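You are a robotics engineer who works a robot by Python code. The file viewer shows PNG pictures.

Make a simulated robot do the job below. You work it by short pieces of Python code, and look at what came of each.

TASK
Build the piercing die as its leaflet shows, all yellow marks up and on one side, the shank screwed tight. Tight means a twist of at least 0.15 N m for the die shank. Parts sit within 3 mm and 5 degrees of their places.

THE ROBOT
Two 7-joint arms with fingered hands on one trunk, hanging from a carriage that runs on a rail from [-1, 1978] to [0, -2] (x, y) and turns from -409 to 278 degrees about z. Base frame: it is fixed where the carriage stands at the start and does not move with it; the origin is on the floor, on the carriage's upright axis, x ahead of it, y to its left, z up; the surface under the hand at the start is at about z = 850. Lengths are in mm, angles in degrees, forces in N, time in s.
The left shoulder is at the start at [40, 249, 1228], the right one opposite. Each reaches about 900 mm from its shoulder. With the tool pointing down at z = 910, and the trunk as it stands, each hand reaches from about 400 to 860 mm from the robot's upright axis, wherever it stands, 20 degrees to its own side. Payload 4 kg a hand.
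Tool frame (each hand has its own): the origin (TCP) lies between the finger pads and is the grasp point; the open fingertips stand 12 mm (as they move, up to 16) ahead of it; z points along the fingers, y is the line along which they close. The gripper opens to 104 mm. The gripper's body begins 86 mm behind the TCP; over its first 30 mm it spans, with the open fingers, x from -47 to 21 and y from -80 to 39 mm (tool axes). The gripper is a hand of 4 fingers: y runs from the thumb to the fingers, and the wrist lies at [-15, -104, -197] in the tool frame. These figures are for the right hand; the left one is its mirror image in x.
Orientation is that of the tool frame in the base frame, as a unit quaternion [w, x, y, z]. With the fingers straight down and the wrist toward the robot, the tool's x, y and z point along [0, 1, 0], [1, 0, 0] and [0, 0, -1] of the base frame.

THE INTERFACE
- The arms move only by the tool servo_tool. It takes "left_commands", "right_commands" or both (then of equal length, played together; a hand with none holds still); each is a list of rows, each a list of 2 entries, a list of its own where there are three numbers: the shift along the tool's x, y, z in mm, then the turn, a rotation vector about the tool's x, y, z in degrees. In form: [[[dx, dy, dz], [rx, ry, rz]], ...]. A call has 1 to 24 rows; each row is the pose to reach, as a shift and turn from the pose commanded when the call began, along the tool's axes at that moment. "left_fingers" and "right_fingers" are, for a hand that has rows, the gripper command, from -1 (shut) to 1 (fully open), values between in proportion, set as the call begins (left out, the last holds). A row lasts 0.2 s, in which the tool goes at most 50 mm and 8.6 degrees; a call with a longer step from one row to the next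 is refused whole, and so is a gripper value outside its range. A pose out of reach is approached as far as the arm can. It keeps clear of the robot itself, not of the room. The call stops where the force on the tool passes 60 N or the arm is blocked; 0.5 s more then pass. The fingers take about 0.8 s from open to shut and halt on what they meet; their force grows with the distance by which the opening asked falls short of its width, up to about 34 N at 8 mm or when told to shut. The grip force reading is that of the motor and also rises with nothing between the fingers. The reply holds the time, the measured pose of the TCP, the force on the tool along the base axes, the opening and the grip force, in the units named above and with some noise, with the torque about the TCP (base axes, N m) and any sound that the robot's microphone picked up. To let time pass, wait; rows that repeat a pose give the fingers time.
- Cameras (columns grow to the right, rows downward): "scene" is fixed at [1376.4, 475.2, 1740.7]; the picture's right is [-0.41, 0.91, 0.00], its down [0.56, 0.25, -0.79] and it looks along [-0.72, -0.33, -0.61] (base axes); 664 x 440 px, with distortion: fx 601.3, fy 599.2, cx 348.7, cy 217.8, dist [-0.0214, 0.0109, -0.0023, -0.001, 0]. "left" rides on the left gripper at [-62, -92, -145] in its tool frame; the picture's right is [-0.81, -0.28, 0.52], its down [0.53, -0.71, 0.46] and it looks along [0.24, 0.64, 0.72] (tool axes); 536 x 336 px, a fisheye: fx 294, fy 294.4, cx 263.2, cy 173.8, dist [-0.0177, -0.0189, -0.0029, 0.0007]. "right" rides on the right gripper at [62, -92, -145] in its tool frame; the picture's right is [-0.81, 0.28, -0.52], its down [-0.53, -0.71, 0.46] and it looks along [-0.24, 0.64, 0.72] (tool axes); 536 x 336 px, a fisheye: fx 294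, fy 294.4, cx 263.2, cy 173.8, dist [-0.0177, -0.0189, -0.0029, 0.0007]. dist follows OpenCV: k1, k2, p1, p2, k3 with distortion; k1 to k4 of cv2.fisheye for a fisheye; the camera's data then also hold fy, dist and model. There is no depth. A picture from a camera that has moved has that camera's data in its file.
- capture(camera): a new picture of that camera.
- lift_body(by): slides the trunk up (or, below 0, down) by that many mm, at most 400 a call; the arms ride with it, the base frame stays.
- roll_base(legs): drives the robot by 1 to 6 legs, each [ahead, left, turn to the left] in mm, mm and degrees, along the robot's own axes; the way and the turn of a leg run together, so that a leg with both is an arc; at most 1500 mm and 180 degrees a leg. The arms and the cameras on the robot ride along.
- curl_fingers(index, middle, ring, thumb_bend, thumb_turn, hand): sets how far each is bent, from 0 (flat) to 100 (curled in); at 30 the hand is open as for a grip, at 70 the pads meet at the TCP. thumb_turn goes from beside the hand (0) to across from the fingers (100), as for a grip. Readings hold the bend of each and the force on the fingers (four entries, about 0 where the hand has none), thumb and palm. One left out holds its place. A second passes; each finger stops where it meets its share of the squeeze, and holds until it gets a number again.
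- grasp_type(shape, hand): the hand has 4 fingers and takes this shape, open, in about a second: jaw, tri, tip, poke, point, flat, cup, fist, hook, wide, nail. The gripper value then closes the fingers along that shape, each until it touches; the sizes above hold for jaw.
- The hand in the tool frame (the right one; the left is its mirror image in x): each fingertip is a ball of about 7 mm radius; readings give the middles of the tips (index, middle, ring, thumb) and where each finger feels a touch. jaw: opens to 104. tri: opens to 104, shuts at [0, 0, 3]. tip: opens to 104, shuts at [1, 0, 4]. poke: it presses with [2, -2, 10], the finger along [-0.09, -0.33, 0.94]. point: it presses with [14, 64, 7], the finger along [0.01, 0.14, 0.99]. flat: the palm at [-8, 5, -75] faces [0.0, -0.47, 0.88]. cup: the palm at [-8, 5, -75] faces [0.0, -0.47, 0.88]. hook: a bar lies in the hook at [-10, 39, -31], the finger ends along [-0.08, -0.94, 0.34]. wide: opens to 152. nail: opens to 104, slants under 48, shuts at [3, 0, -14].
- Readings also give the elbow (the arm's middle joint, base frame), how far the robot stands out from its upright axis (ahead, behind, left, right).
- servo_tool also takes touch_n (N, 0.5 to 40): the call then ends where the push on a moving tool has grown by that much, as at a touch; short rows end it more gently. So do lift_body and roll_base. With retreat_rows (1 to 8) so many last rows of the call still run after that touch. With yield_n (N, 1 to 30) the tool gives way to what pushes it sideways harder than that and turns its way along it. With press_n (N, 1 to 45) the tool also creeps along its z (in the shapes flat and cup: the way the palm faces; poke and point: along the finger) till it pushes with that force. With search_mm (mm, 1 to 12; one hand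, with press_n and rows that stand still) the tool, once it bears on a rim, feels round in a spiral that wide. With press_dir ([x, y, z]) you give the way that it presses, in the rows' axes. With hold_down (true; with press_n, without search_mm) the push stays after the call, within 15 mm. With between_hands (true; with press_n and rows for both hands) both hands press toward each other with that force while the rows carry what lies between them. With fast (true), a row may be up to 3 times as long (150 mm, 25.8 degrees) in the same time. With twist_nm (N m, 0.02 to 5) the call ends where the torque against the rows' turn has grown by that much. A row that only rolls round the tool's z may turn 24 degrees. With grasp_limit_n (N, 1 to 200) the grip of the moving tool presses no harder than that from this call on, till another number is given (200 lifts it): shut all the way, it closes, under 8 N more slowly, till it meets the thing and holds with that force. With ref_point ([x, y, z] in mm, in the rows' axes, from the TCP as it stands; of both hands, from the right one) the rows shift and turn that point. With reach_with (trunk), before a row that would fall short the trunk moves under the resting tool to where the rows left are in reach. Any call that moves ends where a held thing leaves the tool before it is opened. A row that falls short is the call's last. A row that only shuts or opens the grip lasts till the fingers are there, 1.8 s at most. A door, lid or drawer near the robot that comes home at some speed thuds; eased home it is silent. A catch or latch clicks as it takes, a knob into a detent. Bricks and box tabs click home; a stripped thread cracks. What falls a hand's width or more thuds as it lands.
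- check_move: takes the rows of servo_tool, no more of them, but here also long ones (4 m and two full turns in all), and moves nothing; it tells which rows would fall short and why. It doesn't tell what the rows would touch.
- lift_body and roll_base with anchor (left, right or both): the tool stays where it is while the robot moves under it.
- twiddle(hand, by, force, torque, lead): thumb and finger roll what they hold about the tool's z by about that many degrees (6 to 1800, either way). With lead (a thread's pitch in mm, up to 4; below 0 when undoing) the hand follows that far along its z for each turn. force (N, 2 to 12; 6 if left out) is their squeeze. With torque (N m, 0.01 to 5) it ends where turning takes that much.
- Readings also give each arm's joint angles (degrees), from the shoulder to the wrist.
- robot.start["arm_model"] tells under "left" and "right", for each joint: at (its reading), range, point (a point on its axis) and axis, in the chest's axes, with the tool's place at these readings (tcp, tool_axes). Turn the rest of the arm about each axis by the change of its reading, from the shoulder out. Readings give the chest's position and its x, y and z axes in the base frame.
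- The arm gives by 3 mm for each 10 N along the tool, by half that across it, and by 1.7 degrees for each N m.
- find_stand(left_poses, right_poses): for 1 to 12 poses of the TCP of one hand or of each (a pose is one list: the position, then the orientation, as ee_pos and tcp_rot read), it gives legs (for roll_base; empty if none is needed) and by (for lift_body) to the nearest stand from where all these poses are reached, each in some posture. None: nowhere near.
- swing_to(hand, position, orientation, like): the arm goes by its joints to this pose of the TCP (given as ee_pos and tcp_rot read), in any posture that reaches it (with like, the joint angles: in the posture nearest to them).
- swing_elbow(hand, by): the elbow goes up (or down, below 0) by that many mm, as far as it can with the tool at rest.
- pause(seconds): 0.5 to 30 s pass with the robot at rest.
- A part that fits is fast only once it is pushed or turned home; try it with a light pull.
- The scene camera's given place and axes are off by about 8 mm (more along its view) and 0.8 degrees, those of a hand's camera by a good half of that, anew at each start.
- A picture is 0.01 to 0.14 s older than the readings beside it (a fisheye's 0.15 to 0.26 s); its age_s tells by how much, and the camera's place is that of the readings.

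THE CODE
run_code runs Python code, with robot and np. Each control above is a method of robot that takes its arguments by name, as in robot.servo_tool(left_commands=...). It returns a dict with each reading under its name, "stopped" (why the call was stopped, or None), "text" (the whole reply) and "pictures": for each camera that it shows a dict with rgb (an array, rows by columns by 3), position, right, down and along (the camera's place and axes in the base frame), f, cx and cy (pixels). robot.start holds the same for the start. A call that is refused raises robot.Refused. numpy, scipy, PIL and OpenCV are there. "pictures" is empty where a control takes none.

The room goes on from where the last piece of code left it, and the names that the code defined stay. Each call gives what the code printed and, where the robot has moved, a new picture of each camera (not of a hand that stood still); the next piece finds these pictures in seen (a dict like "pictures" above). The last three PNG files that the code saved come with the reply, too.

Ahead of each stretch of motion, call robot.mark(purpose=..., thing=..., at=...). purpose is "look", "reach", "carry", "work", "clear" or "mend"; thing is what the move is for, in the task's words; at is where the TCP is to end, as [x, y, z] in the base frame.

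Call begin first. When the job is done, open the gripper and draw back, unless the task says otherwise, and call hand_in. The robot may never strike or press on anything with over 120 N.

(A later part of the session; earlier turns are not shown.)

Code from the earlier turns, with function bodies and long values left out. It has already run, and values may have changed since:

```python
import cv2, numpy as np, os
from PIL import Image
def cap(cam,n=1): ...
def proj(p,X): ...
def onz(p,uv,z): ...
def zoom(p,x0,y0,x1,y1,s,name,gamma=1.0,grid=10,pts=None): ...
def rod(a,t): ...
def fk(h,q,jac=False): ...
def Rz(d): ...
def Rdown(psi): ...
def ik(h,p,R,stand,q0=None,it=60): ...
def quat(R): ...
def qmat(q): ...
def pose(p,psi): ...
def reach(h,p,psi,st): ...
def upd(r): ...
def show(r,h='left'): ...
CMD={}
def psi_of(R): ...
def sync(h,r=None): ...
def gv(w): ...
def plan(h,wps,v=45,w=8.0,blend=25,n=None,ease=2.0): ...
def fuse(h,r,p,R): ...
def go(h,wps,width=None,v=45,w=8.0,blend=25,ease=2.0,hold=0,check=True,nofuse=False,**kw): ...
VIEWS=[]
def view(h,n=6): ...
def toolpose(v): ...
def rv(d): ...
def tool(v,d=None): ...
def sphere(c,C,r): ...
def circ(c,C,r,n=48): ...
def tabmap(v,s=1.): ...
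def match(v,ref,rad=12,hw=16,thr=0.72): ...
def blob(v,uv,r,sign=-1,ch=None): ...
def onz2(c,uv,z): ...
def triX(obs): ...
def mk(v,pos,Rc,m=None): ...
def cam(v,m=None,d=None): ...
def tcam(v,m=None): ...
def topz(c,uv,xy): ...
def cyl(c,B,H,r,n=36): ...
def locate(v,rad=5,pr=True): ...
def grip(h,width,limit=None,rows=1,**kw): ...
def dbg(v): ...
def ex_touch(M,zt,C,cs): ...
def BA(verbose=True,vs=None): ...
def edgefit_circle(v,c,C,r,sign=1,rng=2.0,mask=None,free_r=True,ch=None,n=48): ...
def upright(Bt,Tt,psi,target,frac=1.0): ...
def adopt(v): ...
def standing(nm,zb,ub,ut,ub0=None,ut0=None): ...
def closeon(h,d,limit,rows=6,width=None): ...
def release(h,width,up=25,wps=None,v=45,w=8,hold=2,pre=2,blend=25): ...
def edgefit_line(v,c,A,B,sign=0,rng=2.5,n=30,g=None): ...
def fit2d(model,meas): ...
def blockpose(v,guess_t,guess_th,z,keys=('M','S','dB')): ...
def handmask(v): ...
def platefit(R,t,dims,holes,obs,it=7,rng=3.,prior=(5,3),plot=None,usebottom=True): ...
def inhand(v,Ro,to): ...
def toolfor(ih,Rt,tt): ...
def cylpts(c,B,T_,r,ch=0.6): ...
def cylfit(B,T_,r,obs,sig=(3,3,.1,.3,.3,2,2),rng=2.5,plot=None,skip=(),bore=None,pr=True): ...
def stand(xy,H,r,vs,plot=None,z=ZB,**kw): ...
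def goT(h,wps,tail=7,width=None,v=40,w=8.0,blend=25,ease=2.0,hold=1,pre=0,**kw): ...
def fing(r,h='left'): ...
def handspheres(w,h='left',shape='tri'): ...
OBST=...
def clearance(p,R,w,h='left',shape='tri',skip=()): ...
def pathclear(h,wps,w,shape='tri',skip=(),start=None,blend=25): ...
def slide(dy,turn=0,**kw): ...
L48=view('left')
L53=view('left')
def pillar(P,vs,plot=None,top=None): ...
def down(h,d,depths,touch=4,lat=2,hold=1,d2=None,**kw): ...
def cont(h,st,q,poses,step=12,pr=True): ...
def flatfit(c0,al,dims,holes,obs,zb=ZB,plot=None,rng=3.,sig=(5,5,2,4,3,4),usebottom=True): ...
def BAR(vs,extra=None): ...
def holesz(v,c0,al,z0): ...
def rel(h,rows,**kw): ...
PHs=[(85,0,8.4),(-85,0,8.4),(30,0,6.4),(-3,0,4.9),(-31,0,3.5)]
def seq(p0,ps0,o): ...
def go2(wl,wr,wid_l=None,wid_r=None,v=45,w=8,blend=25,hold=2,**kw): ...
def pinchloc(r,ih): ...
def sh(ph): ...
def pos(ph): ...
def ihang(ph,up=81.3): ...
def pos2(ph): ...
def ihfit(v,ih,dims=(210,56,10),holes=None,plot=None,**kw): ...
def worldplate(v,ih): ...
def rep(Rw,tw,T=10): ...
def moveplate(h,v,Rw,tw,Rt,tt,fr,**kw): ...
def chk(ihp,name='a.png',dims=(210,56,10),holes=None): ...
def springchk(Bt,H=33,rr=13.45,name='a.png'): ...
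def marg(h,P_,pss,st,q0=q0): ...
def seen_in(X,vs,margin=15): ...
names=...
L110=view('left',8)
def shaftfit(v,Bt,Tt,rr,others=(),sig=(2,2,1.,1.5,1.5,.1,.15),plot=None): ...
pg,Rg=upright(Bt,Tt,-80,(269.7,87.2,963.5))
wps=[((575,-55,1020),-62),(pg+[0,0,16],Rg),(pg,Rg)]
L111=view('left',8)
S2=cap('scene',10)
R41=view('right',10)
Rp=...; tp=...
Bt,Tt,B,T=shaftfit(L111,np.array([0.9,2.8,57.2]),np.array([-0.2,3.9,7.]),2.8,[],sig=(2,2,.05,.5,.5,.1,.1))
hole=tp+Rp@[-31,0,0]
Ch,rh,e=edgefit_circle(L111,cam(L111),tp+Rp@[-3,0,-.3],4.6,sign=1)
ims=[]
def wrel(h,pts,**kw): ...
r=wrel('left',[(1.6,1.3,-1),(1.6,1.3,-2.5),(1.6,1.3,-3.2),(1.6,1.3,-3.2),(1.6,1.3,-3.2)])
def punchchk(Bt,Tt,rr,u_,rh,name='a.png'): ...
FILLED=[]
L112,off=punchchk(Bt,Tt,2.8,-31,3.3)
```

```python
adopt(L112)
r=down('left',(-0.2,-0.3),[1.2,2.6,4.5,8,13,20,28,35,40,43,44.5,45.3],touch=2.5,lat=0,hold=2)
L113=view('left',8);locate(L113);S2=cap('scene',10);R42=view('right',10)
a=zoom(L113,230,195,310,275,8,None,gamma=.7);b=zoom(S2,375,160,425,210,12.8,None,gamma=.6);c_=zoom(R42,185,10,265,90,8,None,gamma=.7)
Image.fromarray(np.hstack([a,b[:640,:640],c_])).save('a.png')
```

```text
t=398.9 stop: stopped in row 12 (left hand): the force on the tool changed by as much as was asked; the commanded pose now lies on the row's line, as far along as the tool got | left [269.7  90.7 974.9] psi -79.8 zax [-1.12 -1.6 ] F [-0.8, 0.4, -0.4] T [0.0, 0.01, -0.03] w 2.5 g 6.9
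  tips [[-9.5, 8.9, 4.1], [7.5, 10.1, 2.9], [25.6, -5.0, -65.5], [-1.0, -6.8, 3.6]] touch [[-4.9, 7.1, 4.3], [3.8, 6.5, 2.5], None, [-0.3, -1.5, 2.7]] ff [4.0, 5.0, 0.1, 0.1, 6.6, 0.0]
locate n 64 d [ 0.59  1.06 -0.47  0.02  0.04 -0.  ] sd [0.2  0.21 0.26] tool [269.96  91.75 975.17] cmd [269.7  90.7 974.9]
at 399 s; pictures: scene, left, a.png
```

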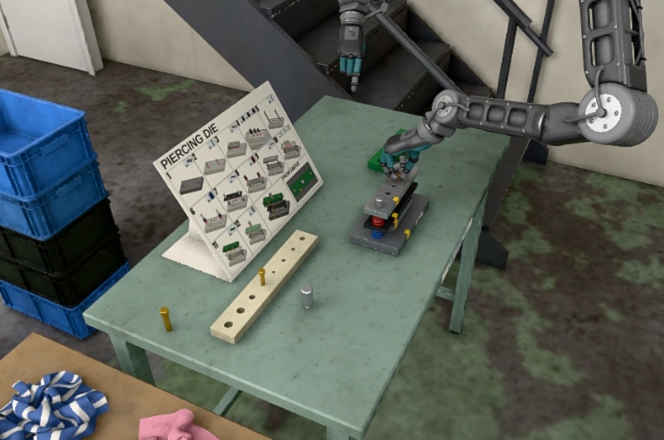

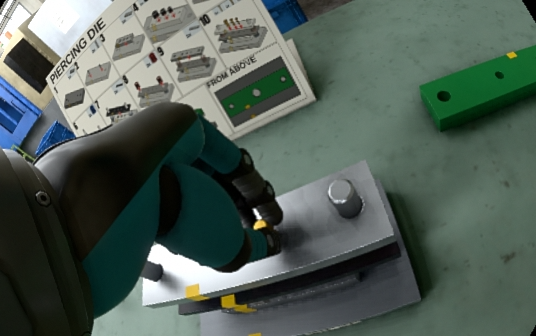

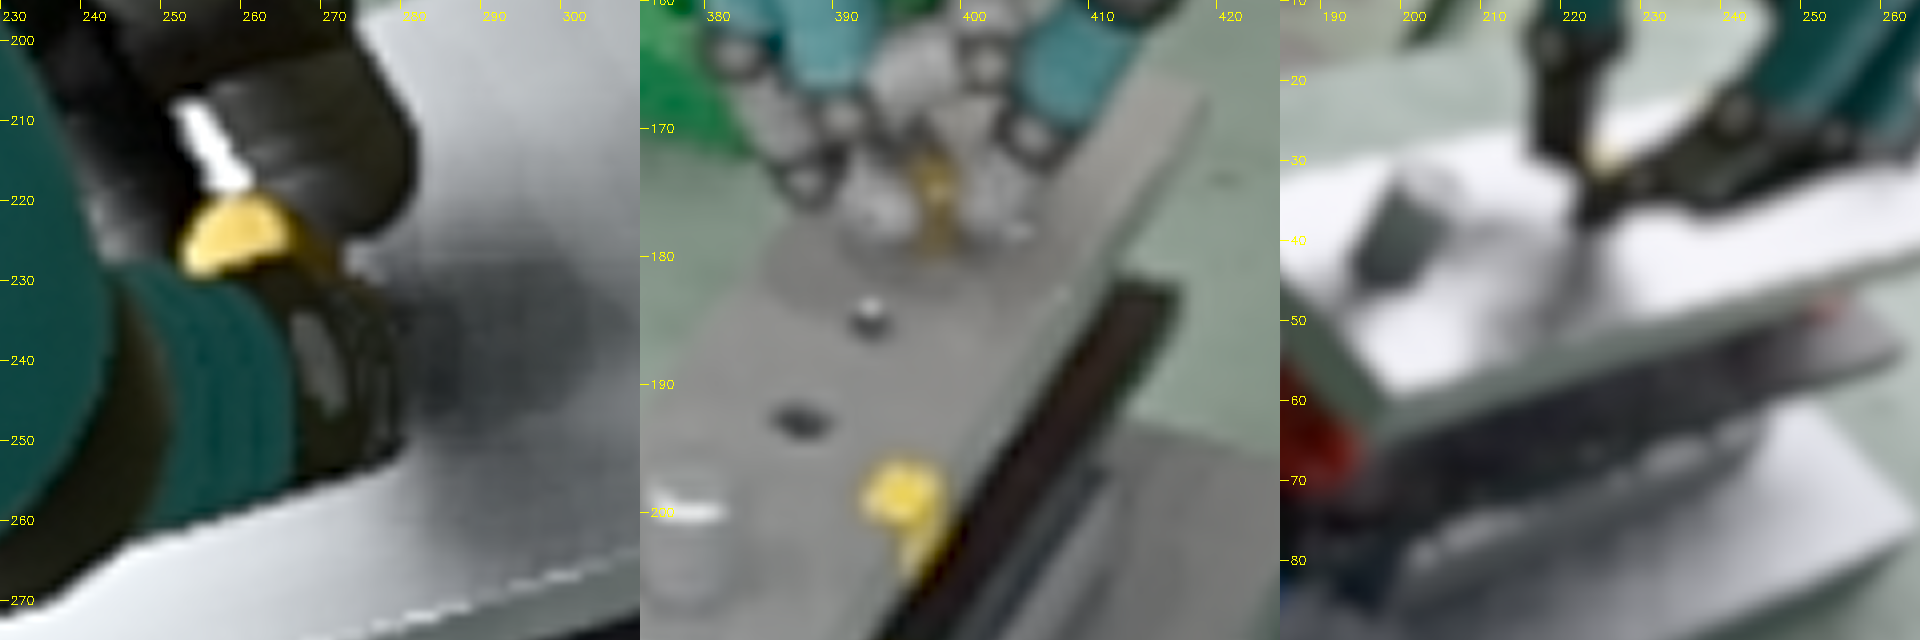

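```python
adopt(L113)
r=wrel('left',[(-0.2,-0.1,-1.6),(-0.3,-0.1,-3.0),(-0.3,-0.1,-3.0)])
robot.mark(purpose='clear',thing='small punch',at=[270,91,1000])
r=release('left',34,up=26,v=14,hold=2,pre=2)
L114=view('left',8);locate(L114);S2=cap('scene',10)
hole=np.array([269.55,87.67,958.8])
ims=[]
for w,hw in ((L114,25),(S2,14)):
    c=cam(w);pts=cyl(c,hole,7.6,5.3)[::2];q=proj(c,hole+[0,0,6])
    ims.append(zoom(w,q[0]-hw,q[1]-hw,q[0]+hw,q[1]+hw,701/2/hw,None,gamma=.8,pts=pts)[:700,:700])
Image.fromarray(np.hstack(ims)).save('a.png')
```

```text
t=399.5 stop: None | left [270.3  91.3 973.9] psi -79.8 zax [-1.12 -1.6 ] F [-0.9, -0.1, 0.7] T [-0.03, 0.02, -0.02] w 2.5 g 7.2
  tips [[-9.5, 8.9, 4.1], [7.5, 10.1, 2.9], [25.6, -5.0, -65.5], [-1.0, -6.8, 3.6]] touch [[-5.0, 6.3, 3.7], [4.4, 6.3, 2.8], None, [-0.3, -1.9, 2.7]] ff [4.1, 5.1, 0.0, 0.0, 6.6, 0.1]
t=402.3 stop: None | left [269.9  91.3 996.9] psi -79.8 zax [-1.01 -1.59] F [0.2, -0.8, -0.2] T [0.0, 0.01, 0.02] w 33.2 g 0.1
locate n 76 d [0.34 0.49 0.25 0.01 0.07 0.03] sd [0.18 0.18 0.17] tool [269.96  91.75 998.19] cmd [269.66  91.65 998.17]
at 402 s; pictures: scene, left, a.png
```

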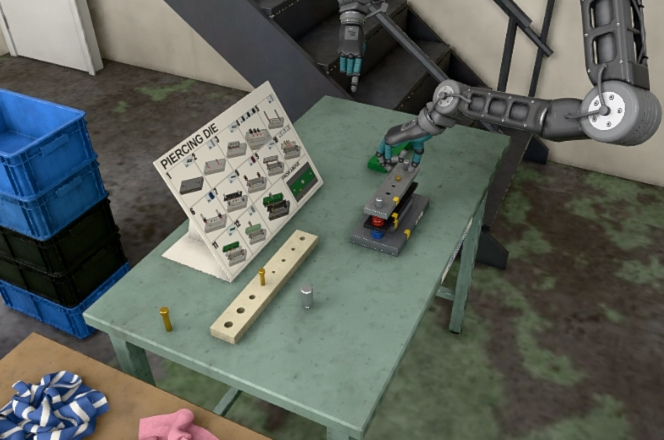

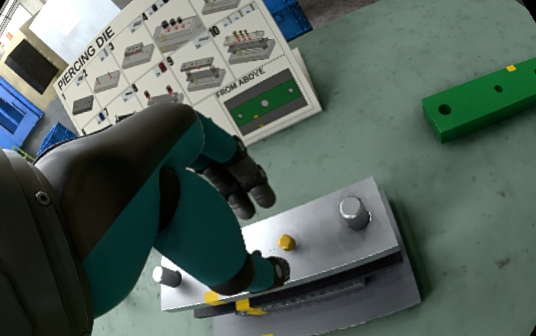

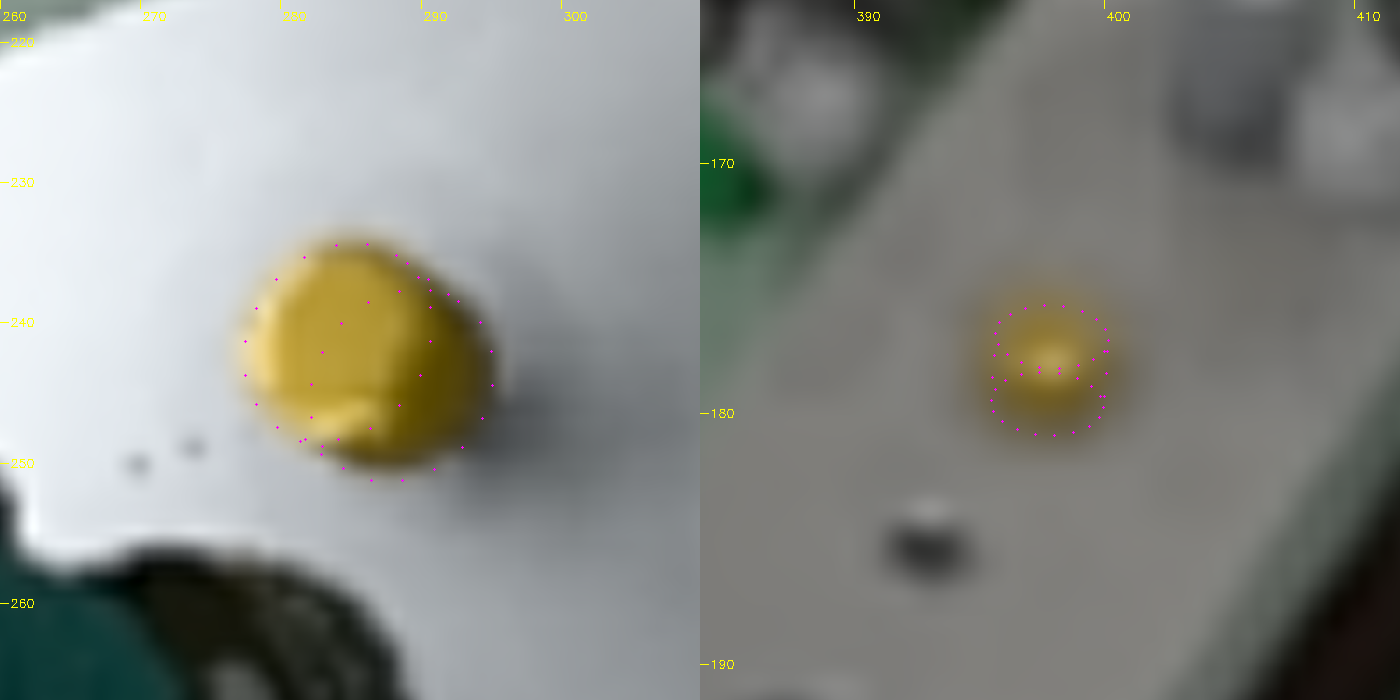

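```python
adopt(L114);FILLED=[-31];OBST.pop('punchS',None)
cand=[(d,v) for d,v in seen_in((635.5,-66.5,910),[v for v in VIEWS if v['h']=='left' and v['r']['time']>60])]
print([(d,names.get(id(v))) for d,v in cand[:6]])
hM=cylfit([635.5,-66.5,906],[635.5,-66.5,914],7,[(v,cam(v)) for d,v in cand[:4]],sig=(3,3,.5,.3,.3,.3,1))
hc=(hM[0]+hM[1])/2
robot.mark(purpose='reach',thing='medium punch',at=[635,-66,913])
Rg=Rdown(-48);pg=np.r_[hc[:2],925]-Rg@[0,1.5,0]
wps=[((400,15,1008),-68),(pg+[-6,3,35],Rg),(pg,Rg)]
print(pathclear('left',wps,34,blend=30,skip=('punchM',)))
r=goT('left',wps,v=40,blend=30,hold=2,tail=6,width=30);fing(r)
L115=view('left',8);locate(L115)
hM=cylfit(hM[0],hM[1],hM[2],[(L115,cam(L115))],sig=(2,2,.1,.2,.2,.3,.2),rng=3,plot='a.png')
p,R=tool(L115);print(R.T@(hM[0]-p),R.T@(hM[1]-p))
```

```text
[(214, 'L48'), (214, 'L53'), (239, 'L47'), (240, 'L52'), (246, 'L49'), (364, 'L72')]
cyl n [50, 50, 50, 50] B [634.04 -67.73 906.79] T [634.34 -67.51 913.98] r 6.37 len 7.20 sd [0.06 0.12 0.6  0.07 0.11 0.64 0.04]
{'pilA': 30, 'pilB': 46}
t=406.0 stop: None | left [631.6 -70.  926. ] psi -48.3 zax [-0.08  0.21] F [0.3, 0.7, -0.5] T [-0.03, -0.01, -0.01] w 28.6 g 0.0
  tips [[-7.9, 22.1, 4.6], [8.3, 21.6, 4.1], [25.2, -6.3, -55.2], [0.3, -22.8, 3.0]] touch None ff [0.0, 0.1, 0.1, 0.0, 0.0, 0.1]
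locate n 19 d [ 0.29  0.85  0.13 -0.04 -0.02  0.08] sd [0.34 0.26 0.33] tool [632.29 -68.93 926.45] cmd [633.19 -66.51 925.  ]
cyl n [45] B [633.   -67.06 906.79] T [633.34 -67.93 916.27] r 6.36 len 9.53 sd [0.26 0.16 0.1  0.2  0.18 0.4  0.07]
[ 1.77 -0.93 19.66] [ 1.45 -0.04 10.18]
at 406 s; pictures: scene, left, a.png
```

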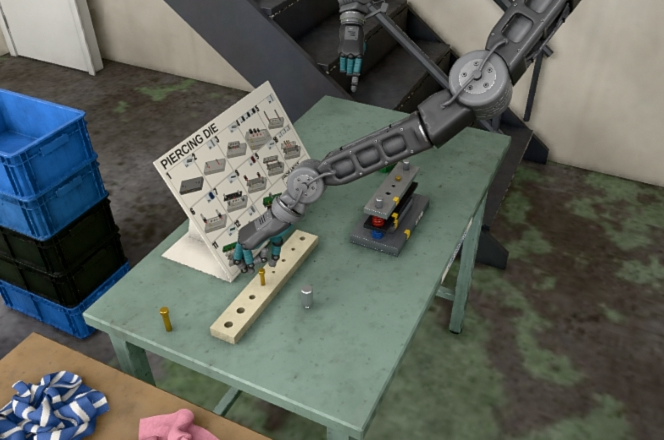

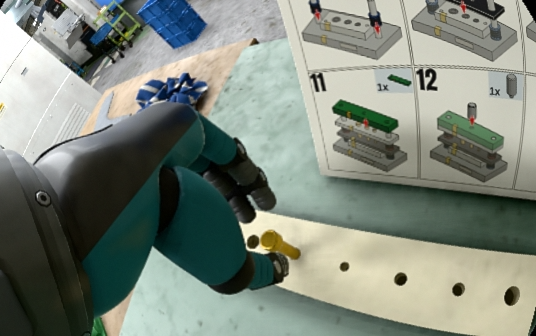

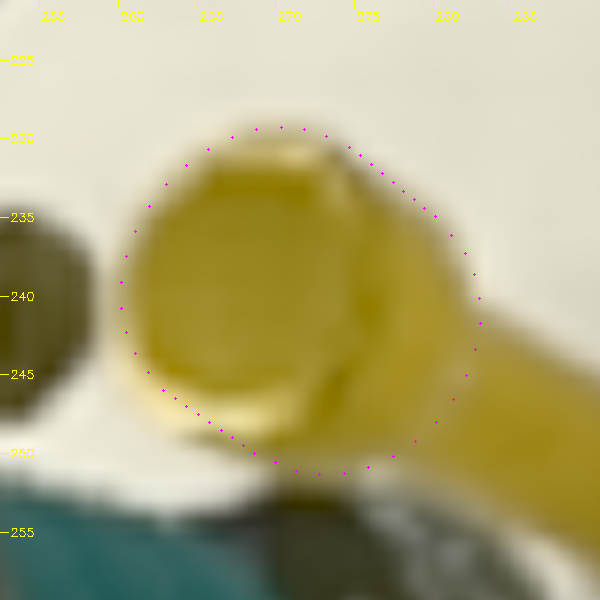

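```python
adopt(L115)
r=rel('left',[((2.0,-1.3,z),(0,0,0)) for z in (3,8,11.5,13,13)])
L116=view('left',8);locate(L116);S2=cap('scene',10)
hM=cylfit([633.8,-67.6,906],[633.8,-67.6,914.5],6.5,[(v,cam(v)) for v in (L116,L115,L48,L53,S2)],sig=(2,2,2,.2,.2,2,.3),rng=3,plot='a.png')
p,R=tool(L116);print(R.T@(hM[0]-p),R.T@(hM[1]-p))
```

```text
t=407.3 stop: None | left [632.8 -65.9 913.2] psi -48.3 zax [-0.08  0.21] F [0.7, 0.8, 0.4] T [0.0, 0.01, -0.03] w 28.6 g 0.0
  tips [[-7.9, 22.1, 4.6], [8.3, 21.6, 4.1], [25.2, -6.3, -55.2], [0.3, -22.8, 3.0]] touch None ff [0.1, 0.0, 0.0, 0.1, 0.1, 0.1]
locate n 18 d [ 0.38  1.44  0.48 -0.03 -0.03  0.1 ] sd [0.37 0.25 0.33] tool [633.   -65.63 914.33] cmd [632.92 -66.63 913.45]
cyl n [47, 42, 50, 50, 50] B [634.31 -67.22 906.02] T [634.35 -67.4  914.62] r 6.85 len 8.60 sd [0.06 0.06 0.23 0.05 0.07 0.28 0.05]
[-0.08  2.07  8.3 ] [-0.17  2.22 -0.29]
at 407 s; pictures: scene, left, a.png
```

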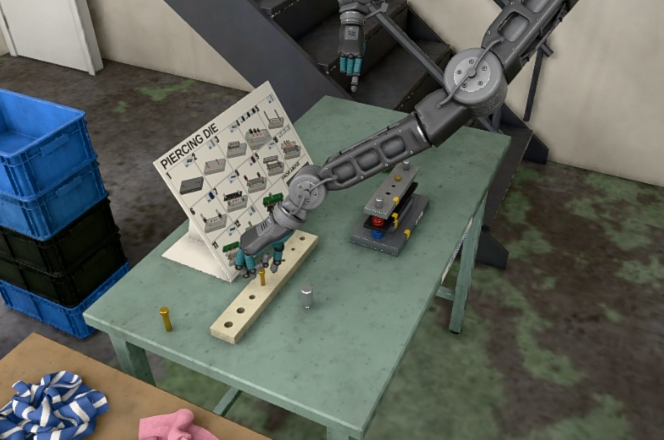

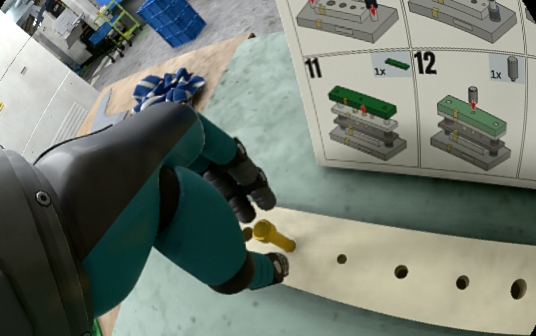

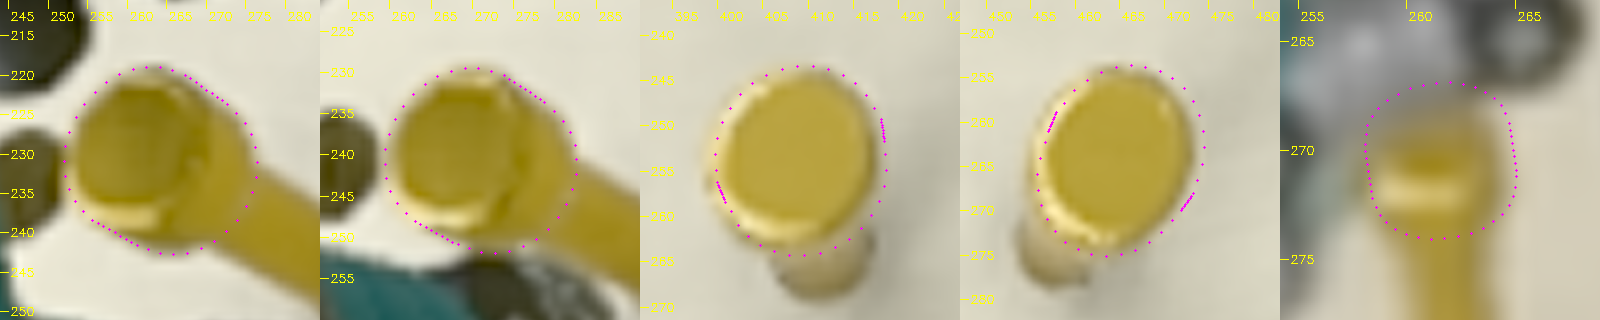

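```python
adopt(L116)
r=closeon('left',(0,0,0.4),8,rows=6)
ok=(not r['stopped']) and r['left_grasp_force']>5 and all(r['left_touch'][i] for i in (0,1,3))
if ok:
    robot.mark(purpose='carry',thing='medium punch',at=[297,88,966])
    r=rel('left',[((0,0,-z),(0,0,0)) for z in (2,6,12,19,27,33,35,35,35)])
    L117=view('left',8);locate(L117);S2=cap('scene',10)
    Bt,Tt,_,_=shaftfit(L117,np.array([1.,2.,57.5]),np.array([0,2.8,7.5]),4.3,[S2],plot='a.png')
```

```text
t=409.2 stop: None | left [632.1 -65.7 912. ] psi -48.3 zax [0.07 0.15] F [0.7, -0.3, 0.3] T [-0.06, -0.04, 0.01] w 4.7 g 7.5
  tips [[-8.7, 7.0, 3.9], [8.0, 9.3, 4.5], [25.1, -7.2, -62.1], [-0.7, -12.8, 3.8]] ff [3.5, 5.7, 0.0, 0.1, 7.5, 0.1] touch [[-5.6, 4.2, 3.5], [4.9, 5.7, 4.3], None, [0.5, -7.5, 3.1]]
t=411.1 stop: None | left [633.5 -66.3 947.8] psi -48.3 zax [-0.08  0.21] F [-0.1, 0.7, -0.4] T [-0.06, 0.0, -0.01] w 4.7 g 7.7
  tips [[-8.7, 7.0, 3.9], [8.0, 9.3, 4.5], [24.4, -5.8, -65.9], [-0.7, -12.8, 3.8]] touch [[-4.9, 4.6, 4.1], [5.6, 5.4, 4.0], None, [0.9, -6.8, 3.6]] ff [3.6, 5.2, 0.1, 0.0, 7.7, 0.0]
locate n 23 d [-0.13  0.32 -0.07 -0.02 -0.03  0.05] sd [0.28 0.24 0.3 ] tool [632.89 -66.33 947.96] cmd [633.   -65.67 948.93]
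cyl n [26, 34] B [633.41 -66.65 891.32] T [633.58 -65.76 941.33] r 4.43 len 50.02 sd [0.17 0.11 0.3  0.57 0.28 0.1  0.09]
  in tool: tip [ 0.13  0.59 56.64] neck [0.89 0.04 6.64]
at 411 s; pictures: scene, left, a.png
```

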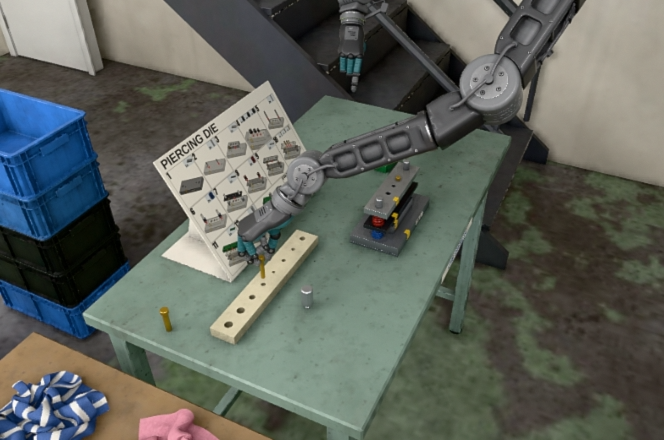

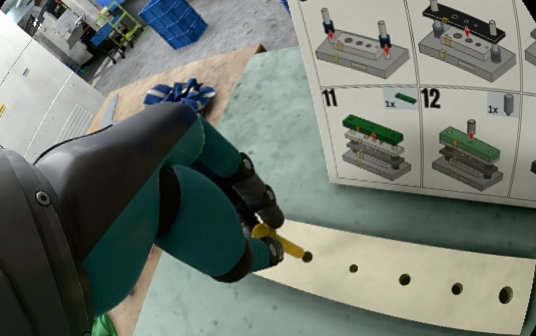

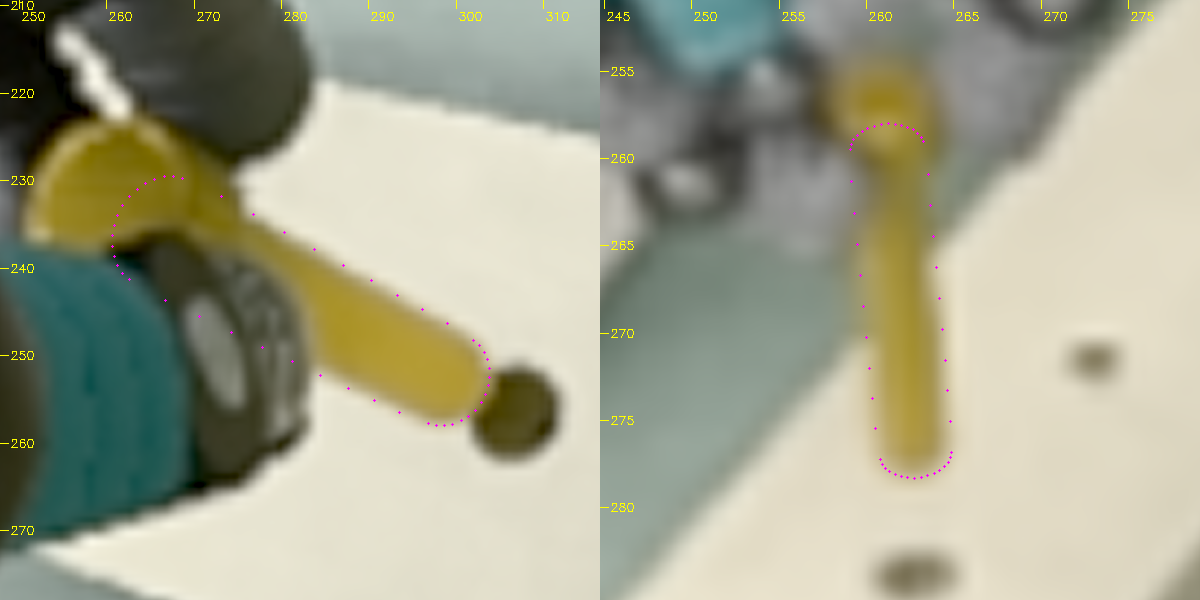

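```python
adopt(L117);OBST.pop('punchM',None)
Bt=np.array([0.25,0.75,57.0]);Tt=np.array([0.4,0.2,7.])
pg,Rg=upright(Bt,Tt,-85,(297.6,87.5,962.7));print(pg)
wps=[((610,-55,1020),-52),(pg+[0,0,18],Rg),(pg,Rg)]
r=goT('left',wps,v=38,blend=30,hold=2,tail=6);fing(r)
L118,off=punchchk(Bt,Tt,4.3,-3,4.8)
```

```text
[ 297.17   87.59 1019.7 ]
t=415.0 stop: None | left [ 296.    86.8 1017.6] psi -85.2 zax [0.09 0.58] F [0.2, 0.3, -0.3] T [0.01, -0.01, -0.03] w 4.9 g 7.4
  tips [[-8.7, 7.0, 3.9], [8.0, 7.7, 4.3], [24.4, -5.8, -65.9], [-0.7, -12.8, 3.8]] touch [[-5.2, 4.3, 3.9], [6.0, 4.4, 4.3], None, [0.1, -6.8, 2.8]] ff [3.1, 5.5, 0.1, 0.0, 7.6, 0.0]
locate n 84 d [ 1.02  1.11  0.52  0.02 -0.01  0.02] sd [0.19 0.19 0.15] tool [ 296.88   88.07 1019.14] cmd [ 297.17   87.59 1019.7 ]
fit n [172] medres 0.13 t [300.67  87.51 958.45] rot [-0.15 -0.18 -0.12] sd [0.1  0.09 0.23 0.25 0.2  0.07]
tip [297.17  87.91 962.14] neck [ 297.29   87.98 1012.14] hole [297.67  87.52 958.44] offset [ 0.5 -0.4 -3.7]
at 415 s; pictures: scene, left, a.png
```

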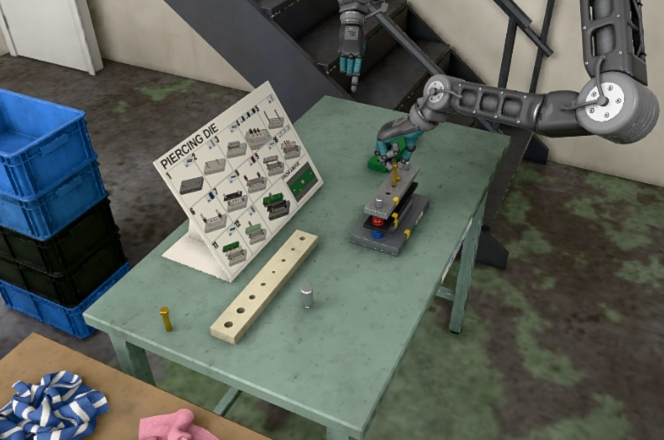

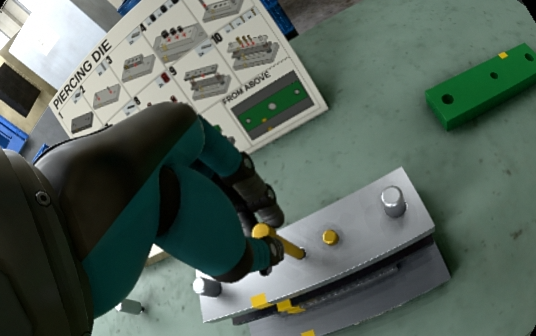

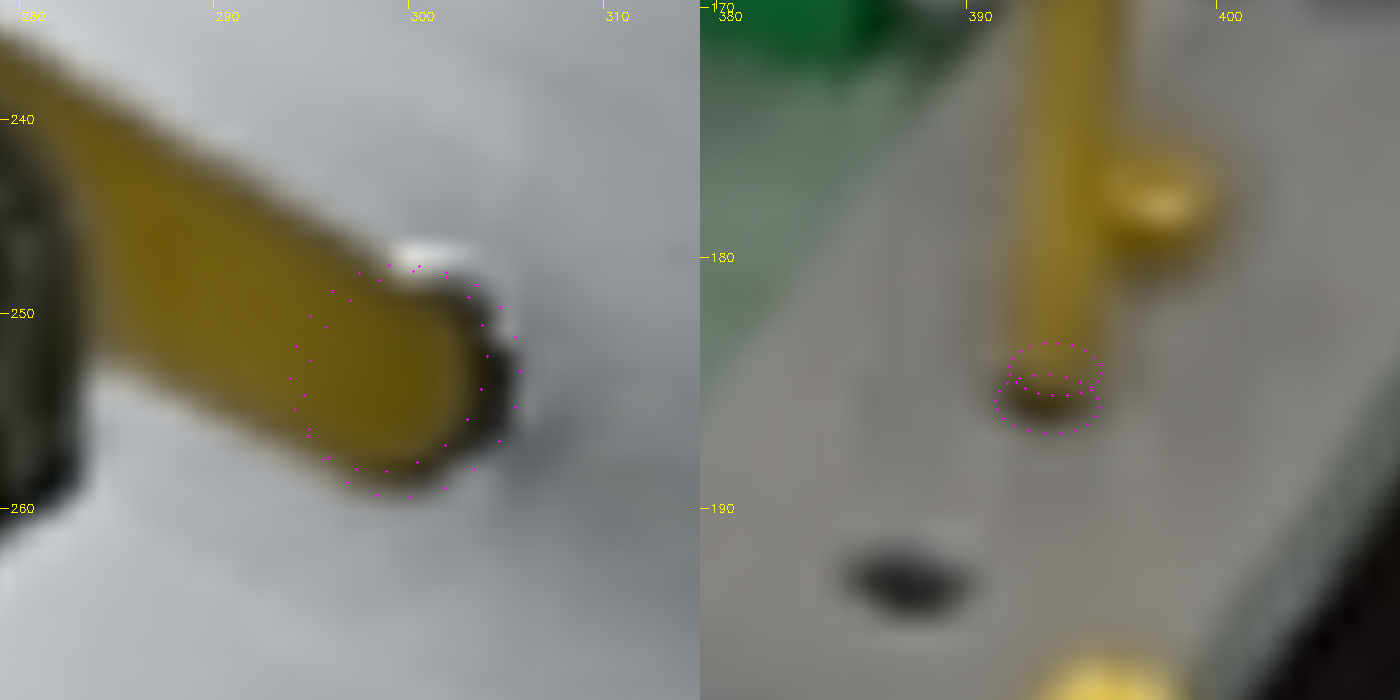

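```python
adopt(L118)
r=down('left',(0.3,-0.3),[1.8,3.4,5,7,10,15,22,30,37,42,45,46.5,47.2],touch=3.2,lat=0,hold=1)
L119=view('left',8);locate(L119)
zoom(L119,230,195,310,275,8,'a.png',gamma=.7);
```

```text
t=416.4 stop: stopped in row 4 (left hand): the force on the tool changed by as much as was asked; the commanded pose now lies on the row's line, as far along as the tool got | left [ 298.2   86.7 1015.9] psi -85.2 zax [0.53 0.94] F [-0.1, 0.3, 1.0] T [0.0, 0.01, 0.01] w 5.3 g 7.8
  tips [[-8.7, 7.0, 3.9], [8.0, 7.7, 4.3], [24.4, -5.8, -65.9], [-0.7, -12.8, 3.8]] touch [[-4.7, 2.7, 4.3], [5.5, 3.7, 3.7], None, [0.4, -6.8, 3.2]] ff [3.4, 5.6, 0.1, 0.0, 8.1, 0.0]
locate n 81 d [-0.3   0.9   0.34  0.    0.08  0.06] sd [0.2  0.19 0.16] tool [ 297.87   87.4  1015.73] cmd [ 298.2   86.7 1015.9]
at 416 s; pictures: scene, left, a.png
```

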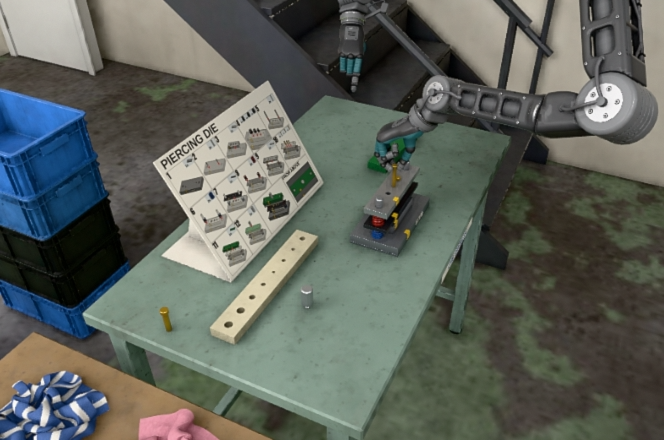

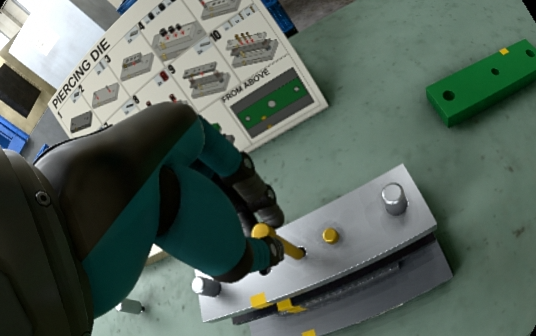

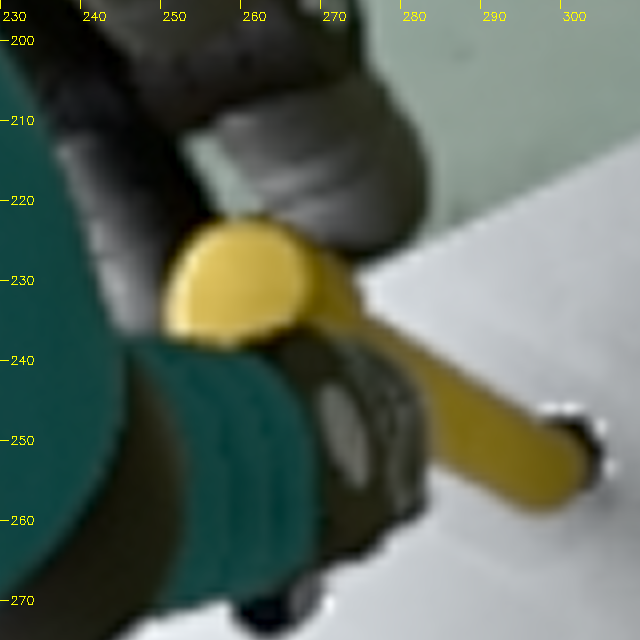

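```python
p,R=tool(L119);zt=float(p[2]-959.0);print(zt)
Bt2,Tt2,B,T=shaftfit(L119,np.array([0.6,0.4,zt]),np.array([0.4,0.2,zt-50]),4.3,[],sig=(2,2,.05,1,1,.1,.1),plot='b.png')
L120,off=punchchk(Bt2,Tt2,4.3,-3,4.8)
```

```text
56.729068994045065
cyl n [27] B [297.59  88.62 959.01] T [ 298.77   89.21 1008.99] r 4.65 len 50.00 sd [0.23 0.24 0.05 1.52 1.6  0.1  0.2 ]
  in tool: tip [-0.64 -0.47 56.73] neck [ 1.   -1.64  6.77]
locate n 82 d [-0.31  0.86  0.27 -0.    0.07  0.06] sd [0.2  0.19 0.16] tool [ 297.86   87.37 1015.66] cmd [ 298.2   86.7 1015.9]
fit n [175] medres 0.14 t [300.76  87.49 958.62] rot [ 0.02 -0.15 -0.13] sd [0.09 0.08 0.21 0.21 0.18 0.07]
tip [297.59  88.58 958.94] neck [ 298.76   89.18 1008.93] hole [297.76  87.49 958.61] offset [ 0.18 -1.09 -0.33]
at 416 s; pictures: b.png, a.png
```

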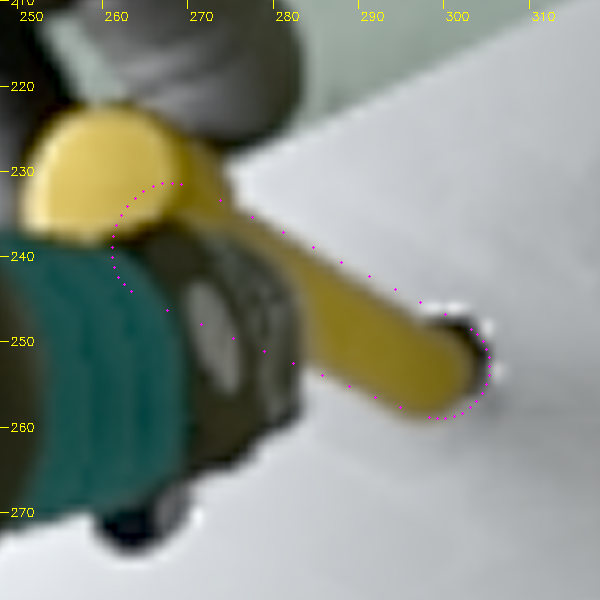

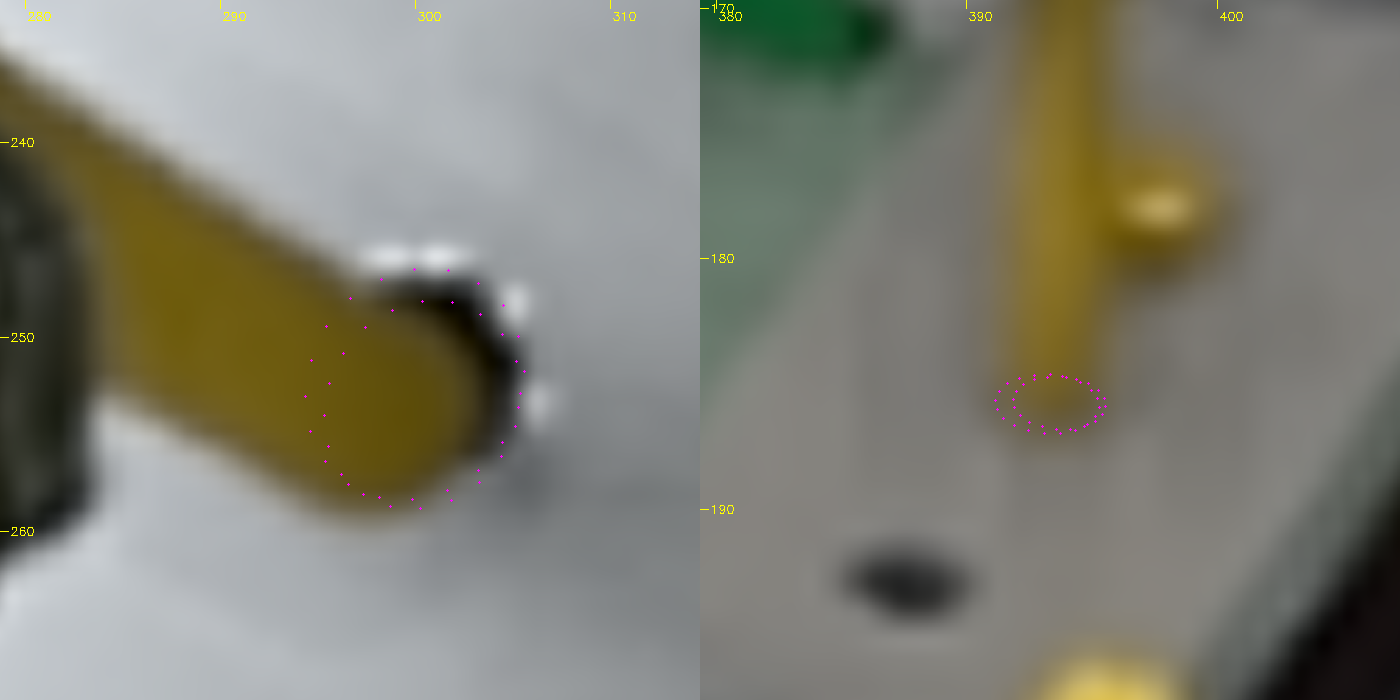

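```python
c=cam(L120);a_=onz(c,(298.3,254.2),959.0);b_=onz(c,(300.3,252.3),958.7);d=b_-a_;print(a_,b_,d)
adopt(L120);p,R=tool(L120);Bt2=R.T@(a_-p);print(Bt2)
r=wrel('left',[(0,0,1.5),(d[0],d[1],1.8)]+[(d[0],d[1],1.5)]*3)
L121,off=punchchk(Bt2,Tt,4.1,-3,4.8)
```

```text
[299.32  88.49 959.  ] [297.39  87.6  958.7 ] [-1.93 -0.89 -0.3 ]
[ 1.08 -0.22 56.68]
t=417.4 stop: None | left [ 295.5   86.7 1015.3] psi -85.2 zax [0.53 0.94] F [0.3, -0.5, 0.0] T [0.0, -0.01, -0.02] w 5.3 g 7.7
  tips [[-8.7, 7.0, 3.9], [8.0, 7.7, 4.3], [24.4, -5.8, -65.9], [-0.7, -12.8, 3.8]] touch [[-5.3, 2.3, 4.0], [6.4, 3.3, 3.8], None, [-0.6, -7.6, 3.9]] ff [3.3, 5.7, 0.0, 0.1, 7.8, 0.0]
locate n 84 d [ 0.51  0.15  1.49 -0.03  0.04  0.06] sd [0.2  0.19 0.16] tool [ 295.97   86.8  1017.21] cmd [ 295.93   86.48 1017.16]
fit n [175] medres 0.13 t [300.75  87.53 958.66] rot [-0.12 -0.09 -0.19] sd [0.09 0.09 0.22 0.23 0.17 0.06]
tip [297.45  87.92 960.54] neck [ 296.44   86.74 1010.21] hole [297.75  87.54 958.65] offset [ 0.31 -0.38 -1.89]
at 417 s; pictures: scene, a.png
```

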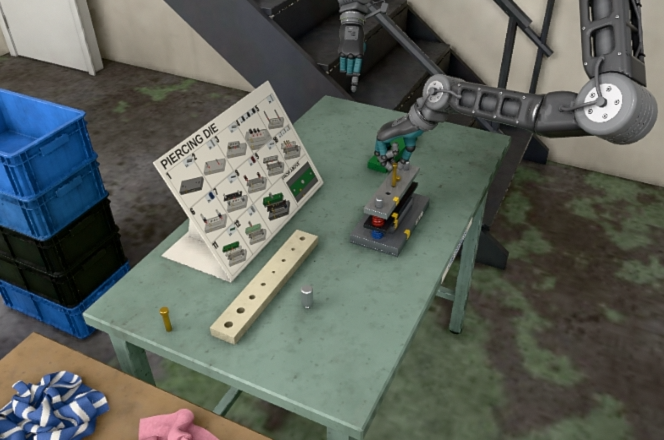

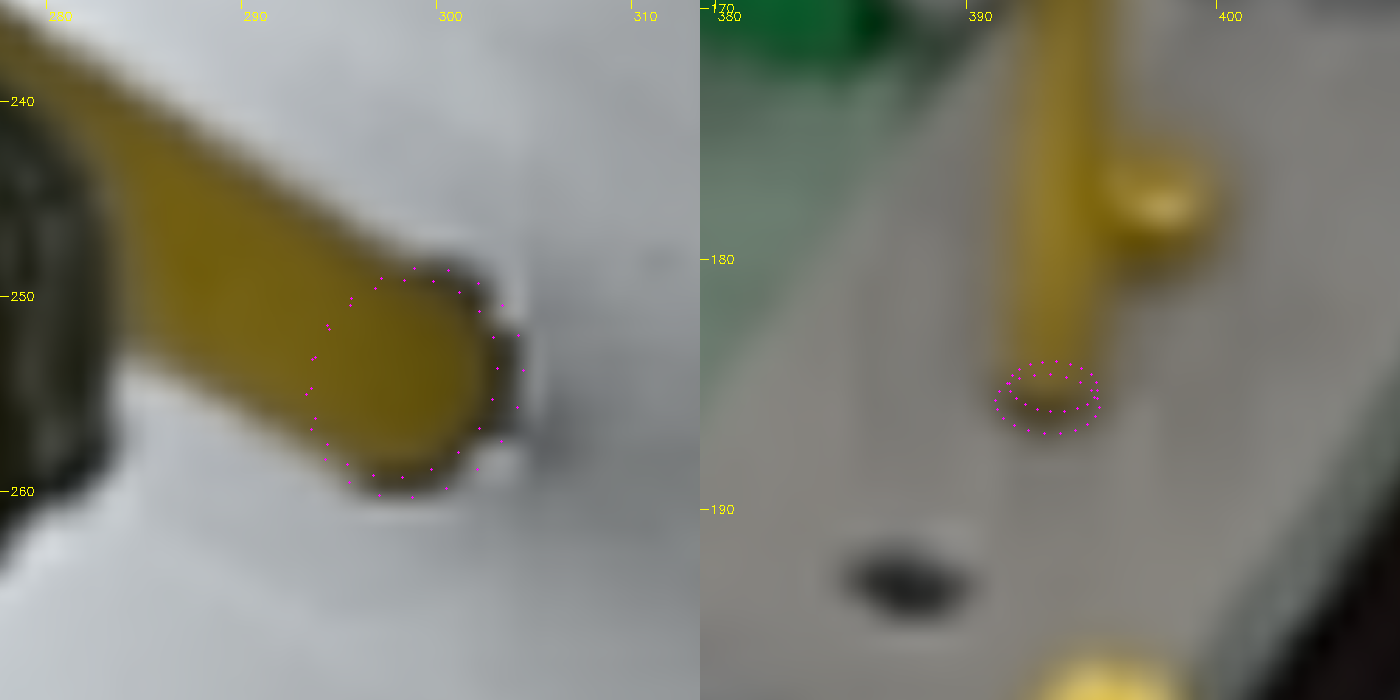

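```python
adopt(L121)
dep=[1.2,2.5,4,6,9,14,21,29,36,41,43.5,44.6,45.2,45.2]
r=wrel('left',[(0.9*max(0,z-4)/41,0.6*max(0,z-4)/41,-z) for z in dep],touch_n=3.2)
L122=view('left',8);locate(L122)
zoom(L122,230,195,310,275,8,'a.png',gamma=.7);
```

```text
t=420.7 stop: None | left [296.5  88.  972. ] psi -85.2 zax [0.53 0.94] F [-0.4, -0.5, -0.2] T [0.03, 0.01, 0.01] w 5.0 g 8.3
  tips [[-8.7, 7.0, 3.9], [7.8, 8.4, 4.6], [24.4, -5.8, -65.9], [-1.5, -12.9, 3.1]] touch [[-4.4, 3.9, 4.1], [5.0, 4.9, 3.6], None, [0.5, -6.5, 3.6]] ff [4.1, 6.6, 0.0, 0.1, 8.4, 0.0]
locate n 70 d [ 0.33 -0.32  1.13 -0.04  0.04  0.07] sd [0.18 0.17 0.17] tool [296.37  87.91 972.74] cmd [296.87  87.41 972.01]
at 421 s; pictures: scene, left, a.png
```

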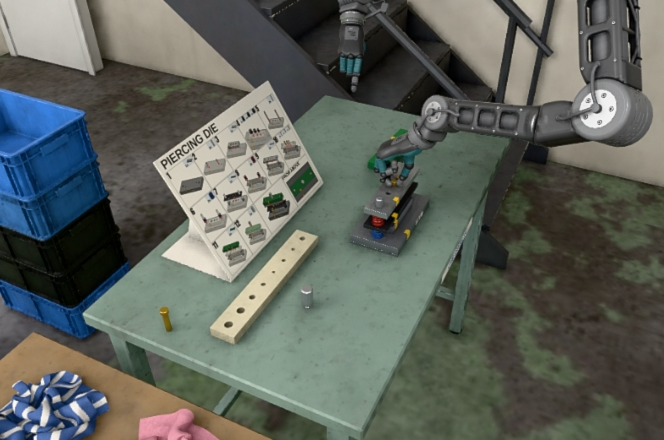

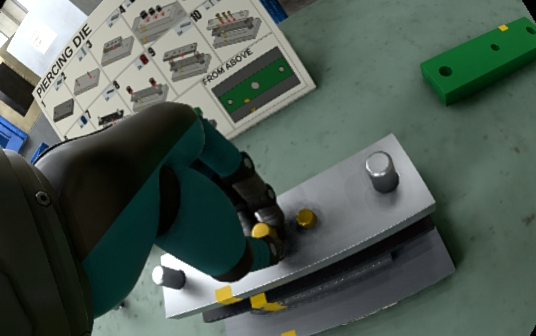

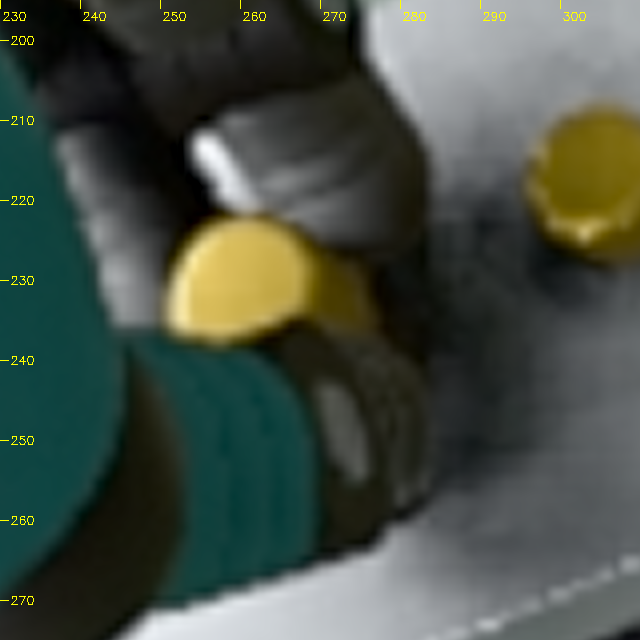

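```python
adopt(L122)
robot.mark(purpose='clear',thing='medium punch',at=[297,88,1000])
r=release('left',36,up=27,v=14,hold=2,pre=2)
L123=view('left',8);locate(L123);S2=cap('scene',10)
def seated(vs,hole,rh,H=8,name='a.png'):
    ims=[]
    for w,hw in vs:
        c=cam(w);pts=cyl(c,hole,H,rh)[::2];q=proj(c,np.array(hole)+[0,0,5])
        ims.append(zoom(w,q[0]-hw,q[1]-hw,q[0]+hw,q[1]+hw,601/2/hw,None,gamma=.8,pts=pts)[:600,:600])
    Image.fromarray(np.hstack(ims)).save(name)
R43=view('right',10);locate(R43)
seated([(L123,25),(S2,14),(R43,20)],np.array([297.7,87.5,958.7]),6.7)
ql=np.array(r['left_joint angles'])
for st in ((15,-51,1445),(15,-51,1420)):
    print(cont('left',st,ql,[((808,-181,940),-32),((808,-181,907),-32)]))
print(cont('left',(262,-51,1535),ql,[((297,88,1000),-85),((808,66,1030),-32)]))
cand=[(d,v) for d,v in seen_in((808,-181,900),[v for v in VIEWS if v['h']=='left'])];print([(d,names.get(id(v))) for d,v in cand[:6]])
```

```text
t=423.4 stop: None | left [297.2  88.5 996.4] psi -85.2 zax [0.53 0.94] F [-0.3, 0.0, 0.0] T [-0.03, 0.0, -0.01] w 35.2 g 0.1
locate n 74 d [ 0.16 -0.03  0.79 -0.04  0.08  0.06] sd [0.19 0.18 0.16] tool [296.85  88.66 998.35] cmd [296.37  87.91 999.74]
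locate n 50 d [-0.33  0.15  0.76 -0.   -0.   -0.  ] sd [0.24 0.27 0.31] tool [  18.97 -139.39 1062.82] cmd [  20. -140. 1060.]
    [ 808. -181.  940.] -32 q [ 43.  41. -50.  46.  45. -36.  27.] err 0 m 44 elbow [ 491.  114. 1268.]
    [ 808. -181.  907.] -32 q [ 44.  36. -50.  35.  47. -31.  21.] err 0 m 33 elbow [ 481.   86. 1259.]
33.22406874972555
    [ 808. -181.  940.] -32 q [ 43.  44. -49.  52.  44. -40.  29.] err 0 m 50 elbow [ 496.  128. 1250.]
    [ 808. -181.  907.] -32 q [ 43.  40. -49.  44.  45. -35.  26.] err 0 m 42 elbow [ 488.  108. 1240.]
41.65766731712433
    [ 297.   88. 1000.] -85 q [  7.  51. -62. 119.   4. -45.  42.] err 0 m 25 elbow [ 425.  504. 1312.]
    [ 808.   66. 1030.] -32 q [ 42.  40. -48.  46.  44. -36.  26.] err 0 m 44 elbow [ 489.  360. 1355.]
25.373523996830002
[(306, 'L53'), (310, 'L43'), (326, 'L52'), (330, 'L48'), (349, 'L47'), (353, 'L49')]
at 423 s; pictures: scene, left, a.png
```

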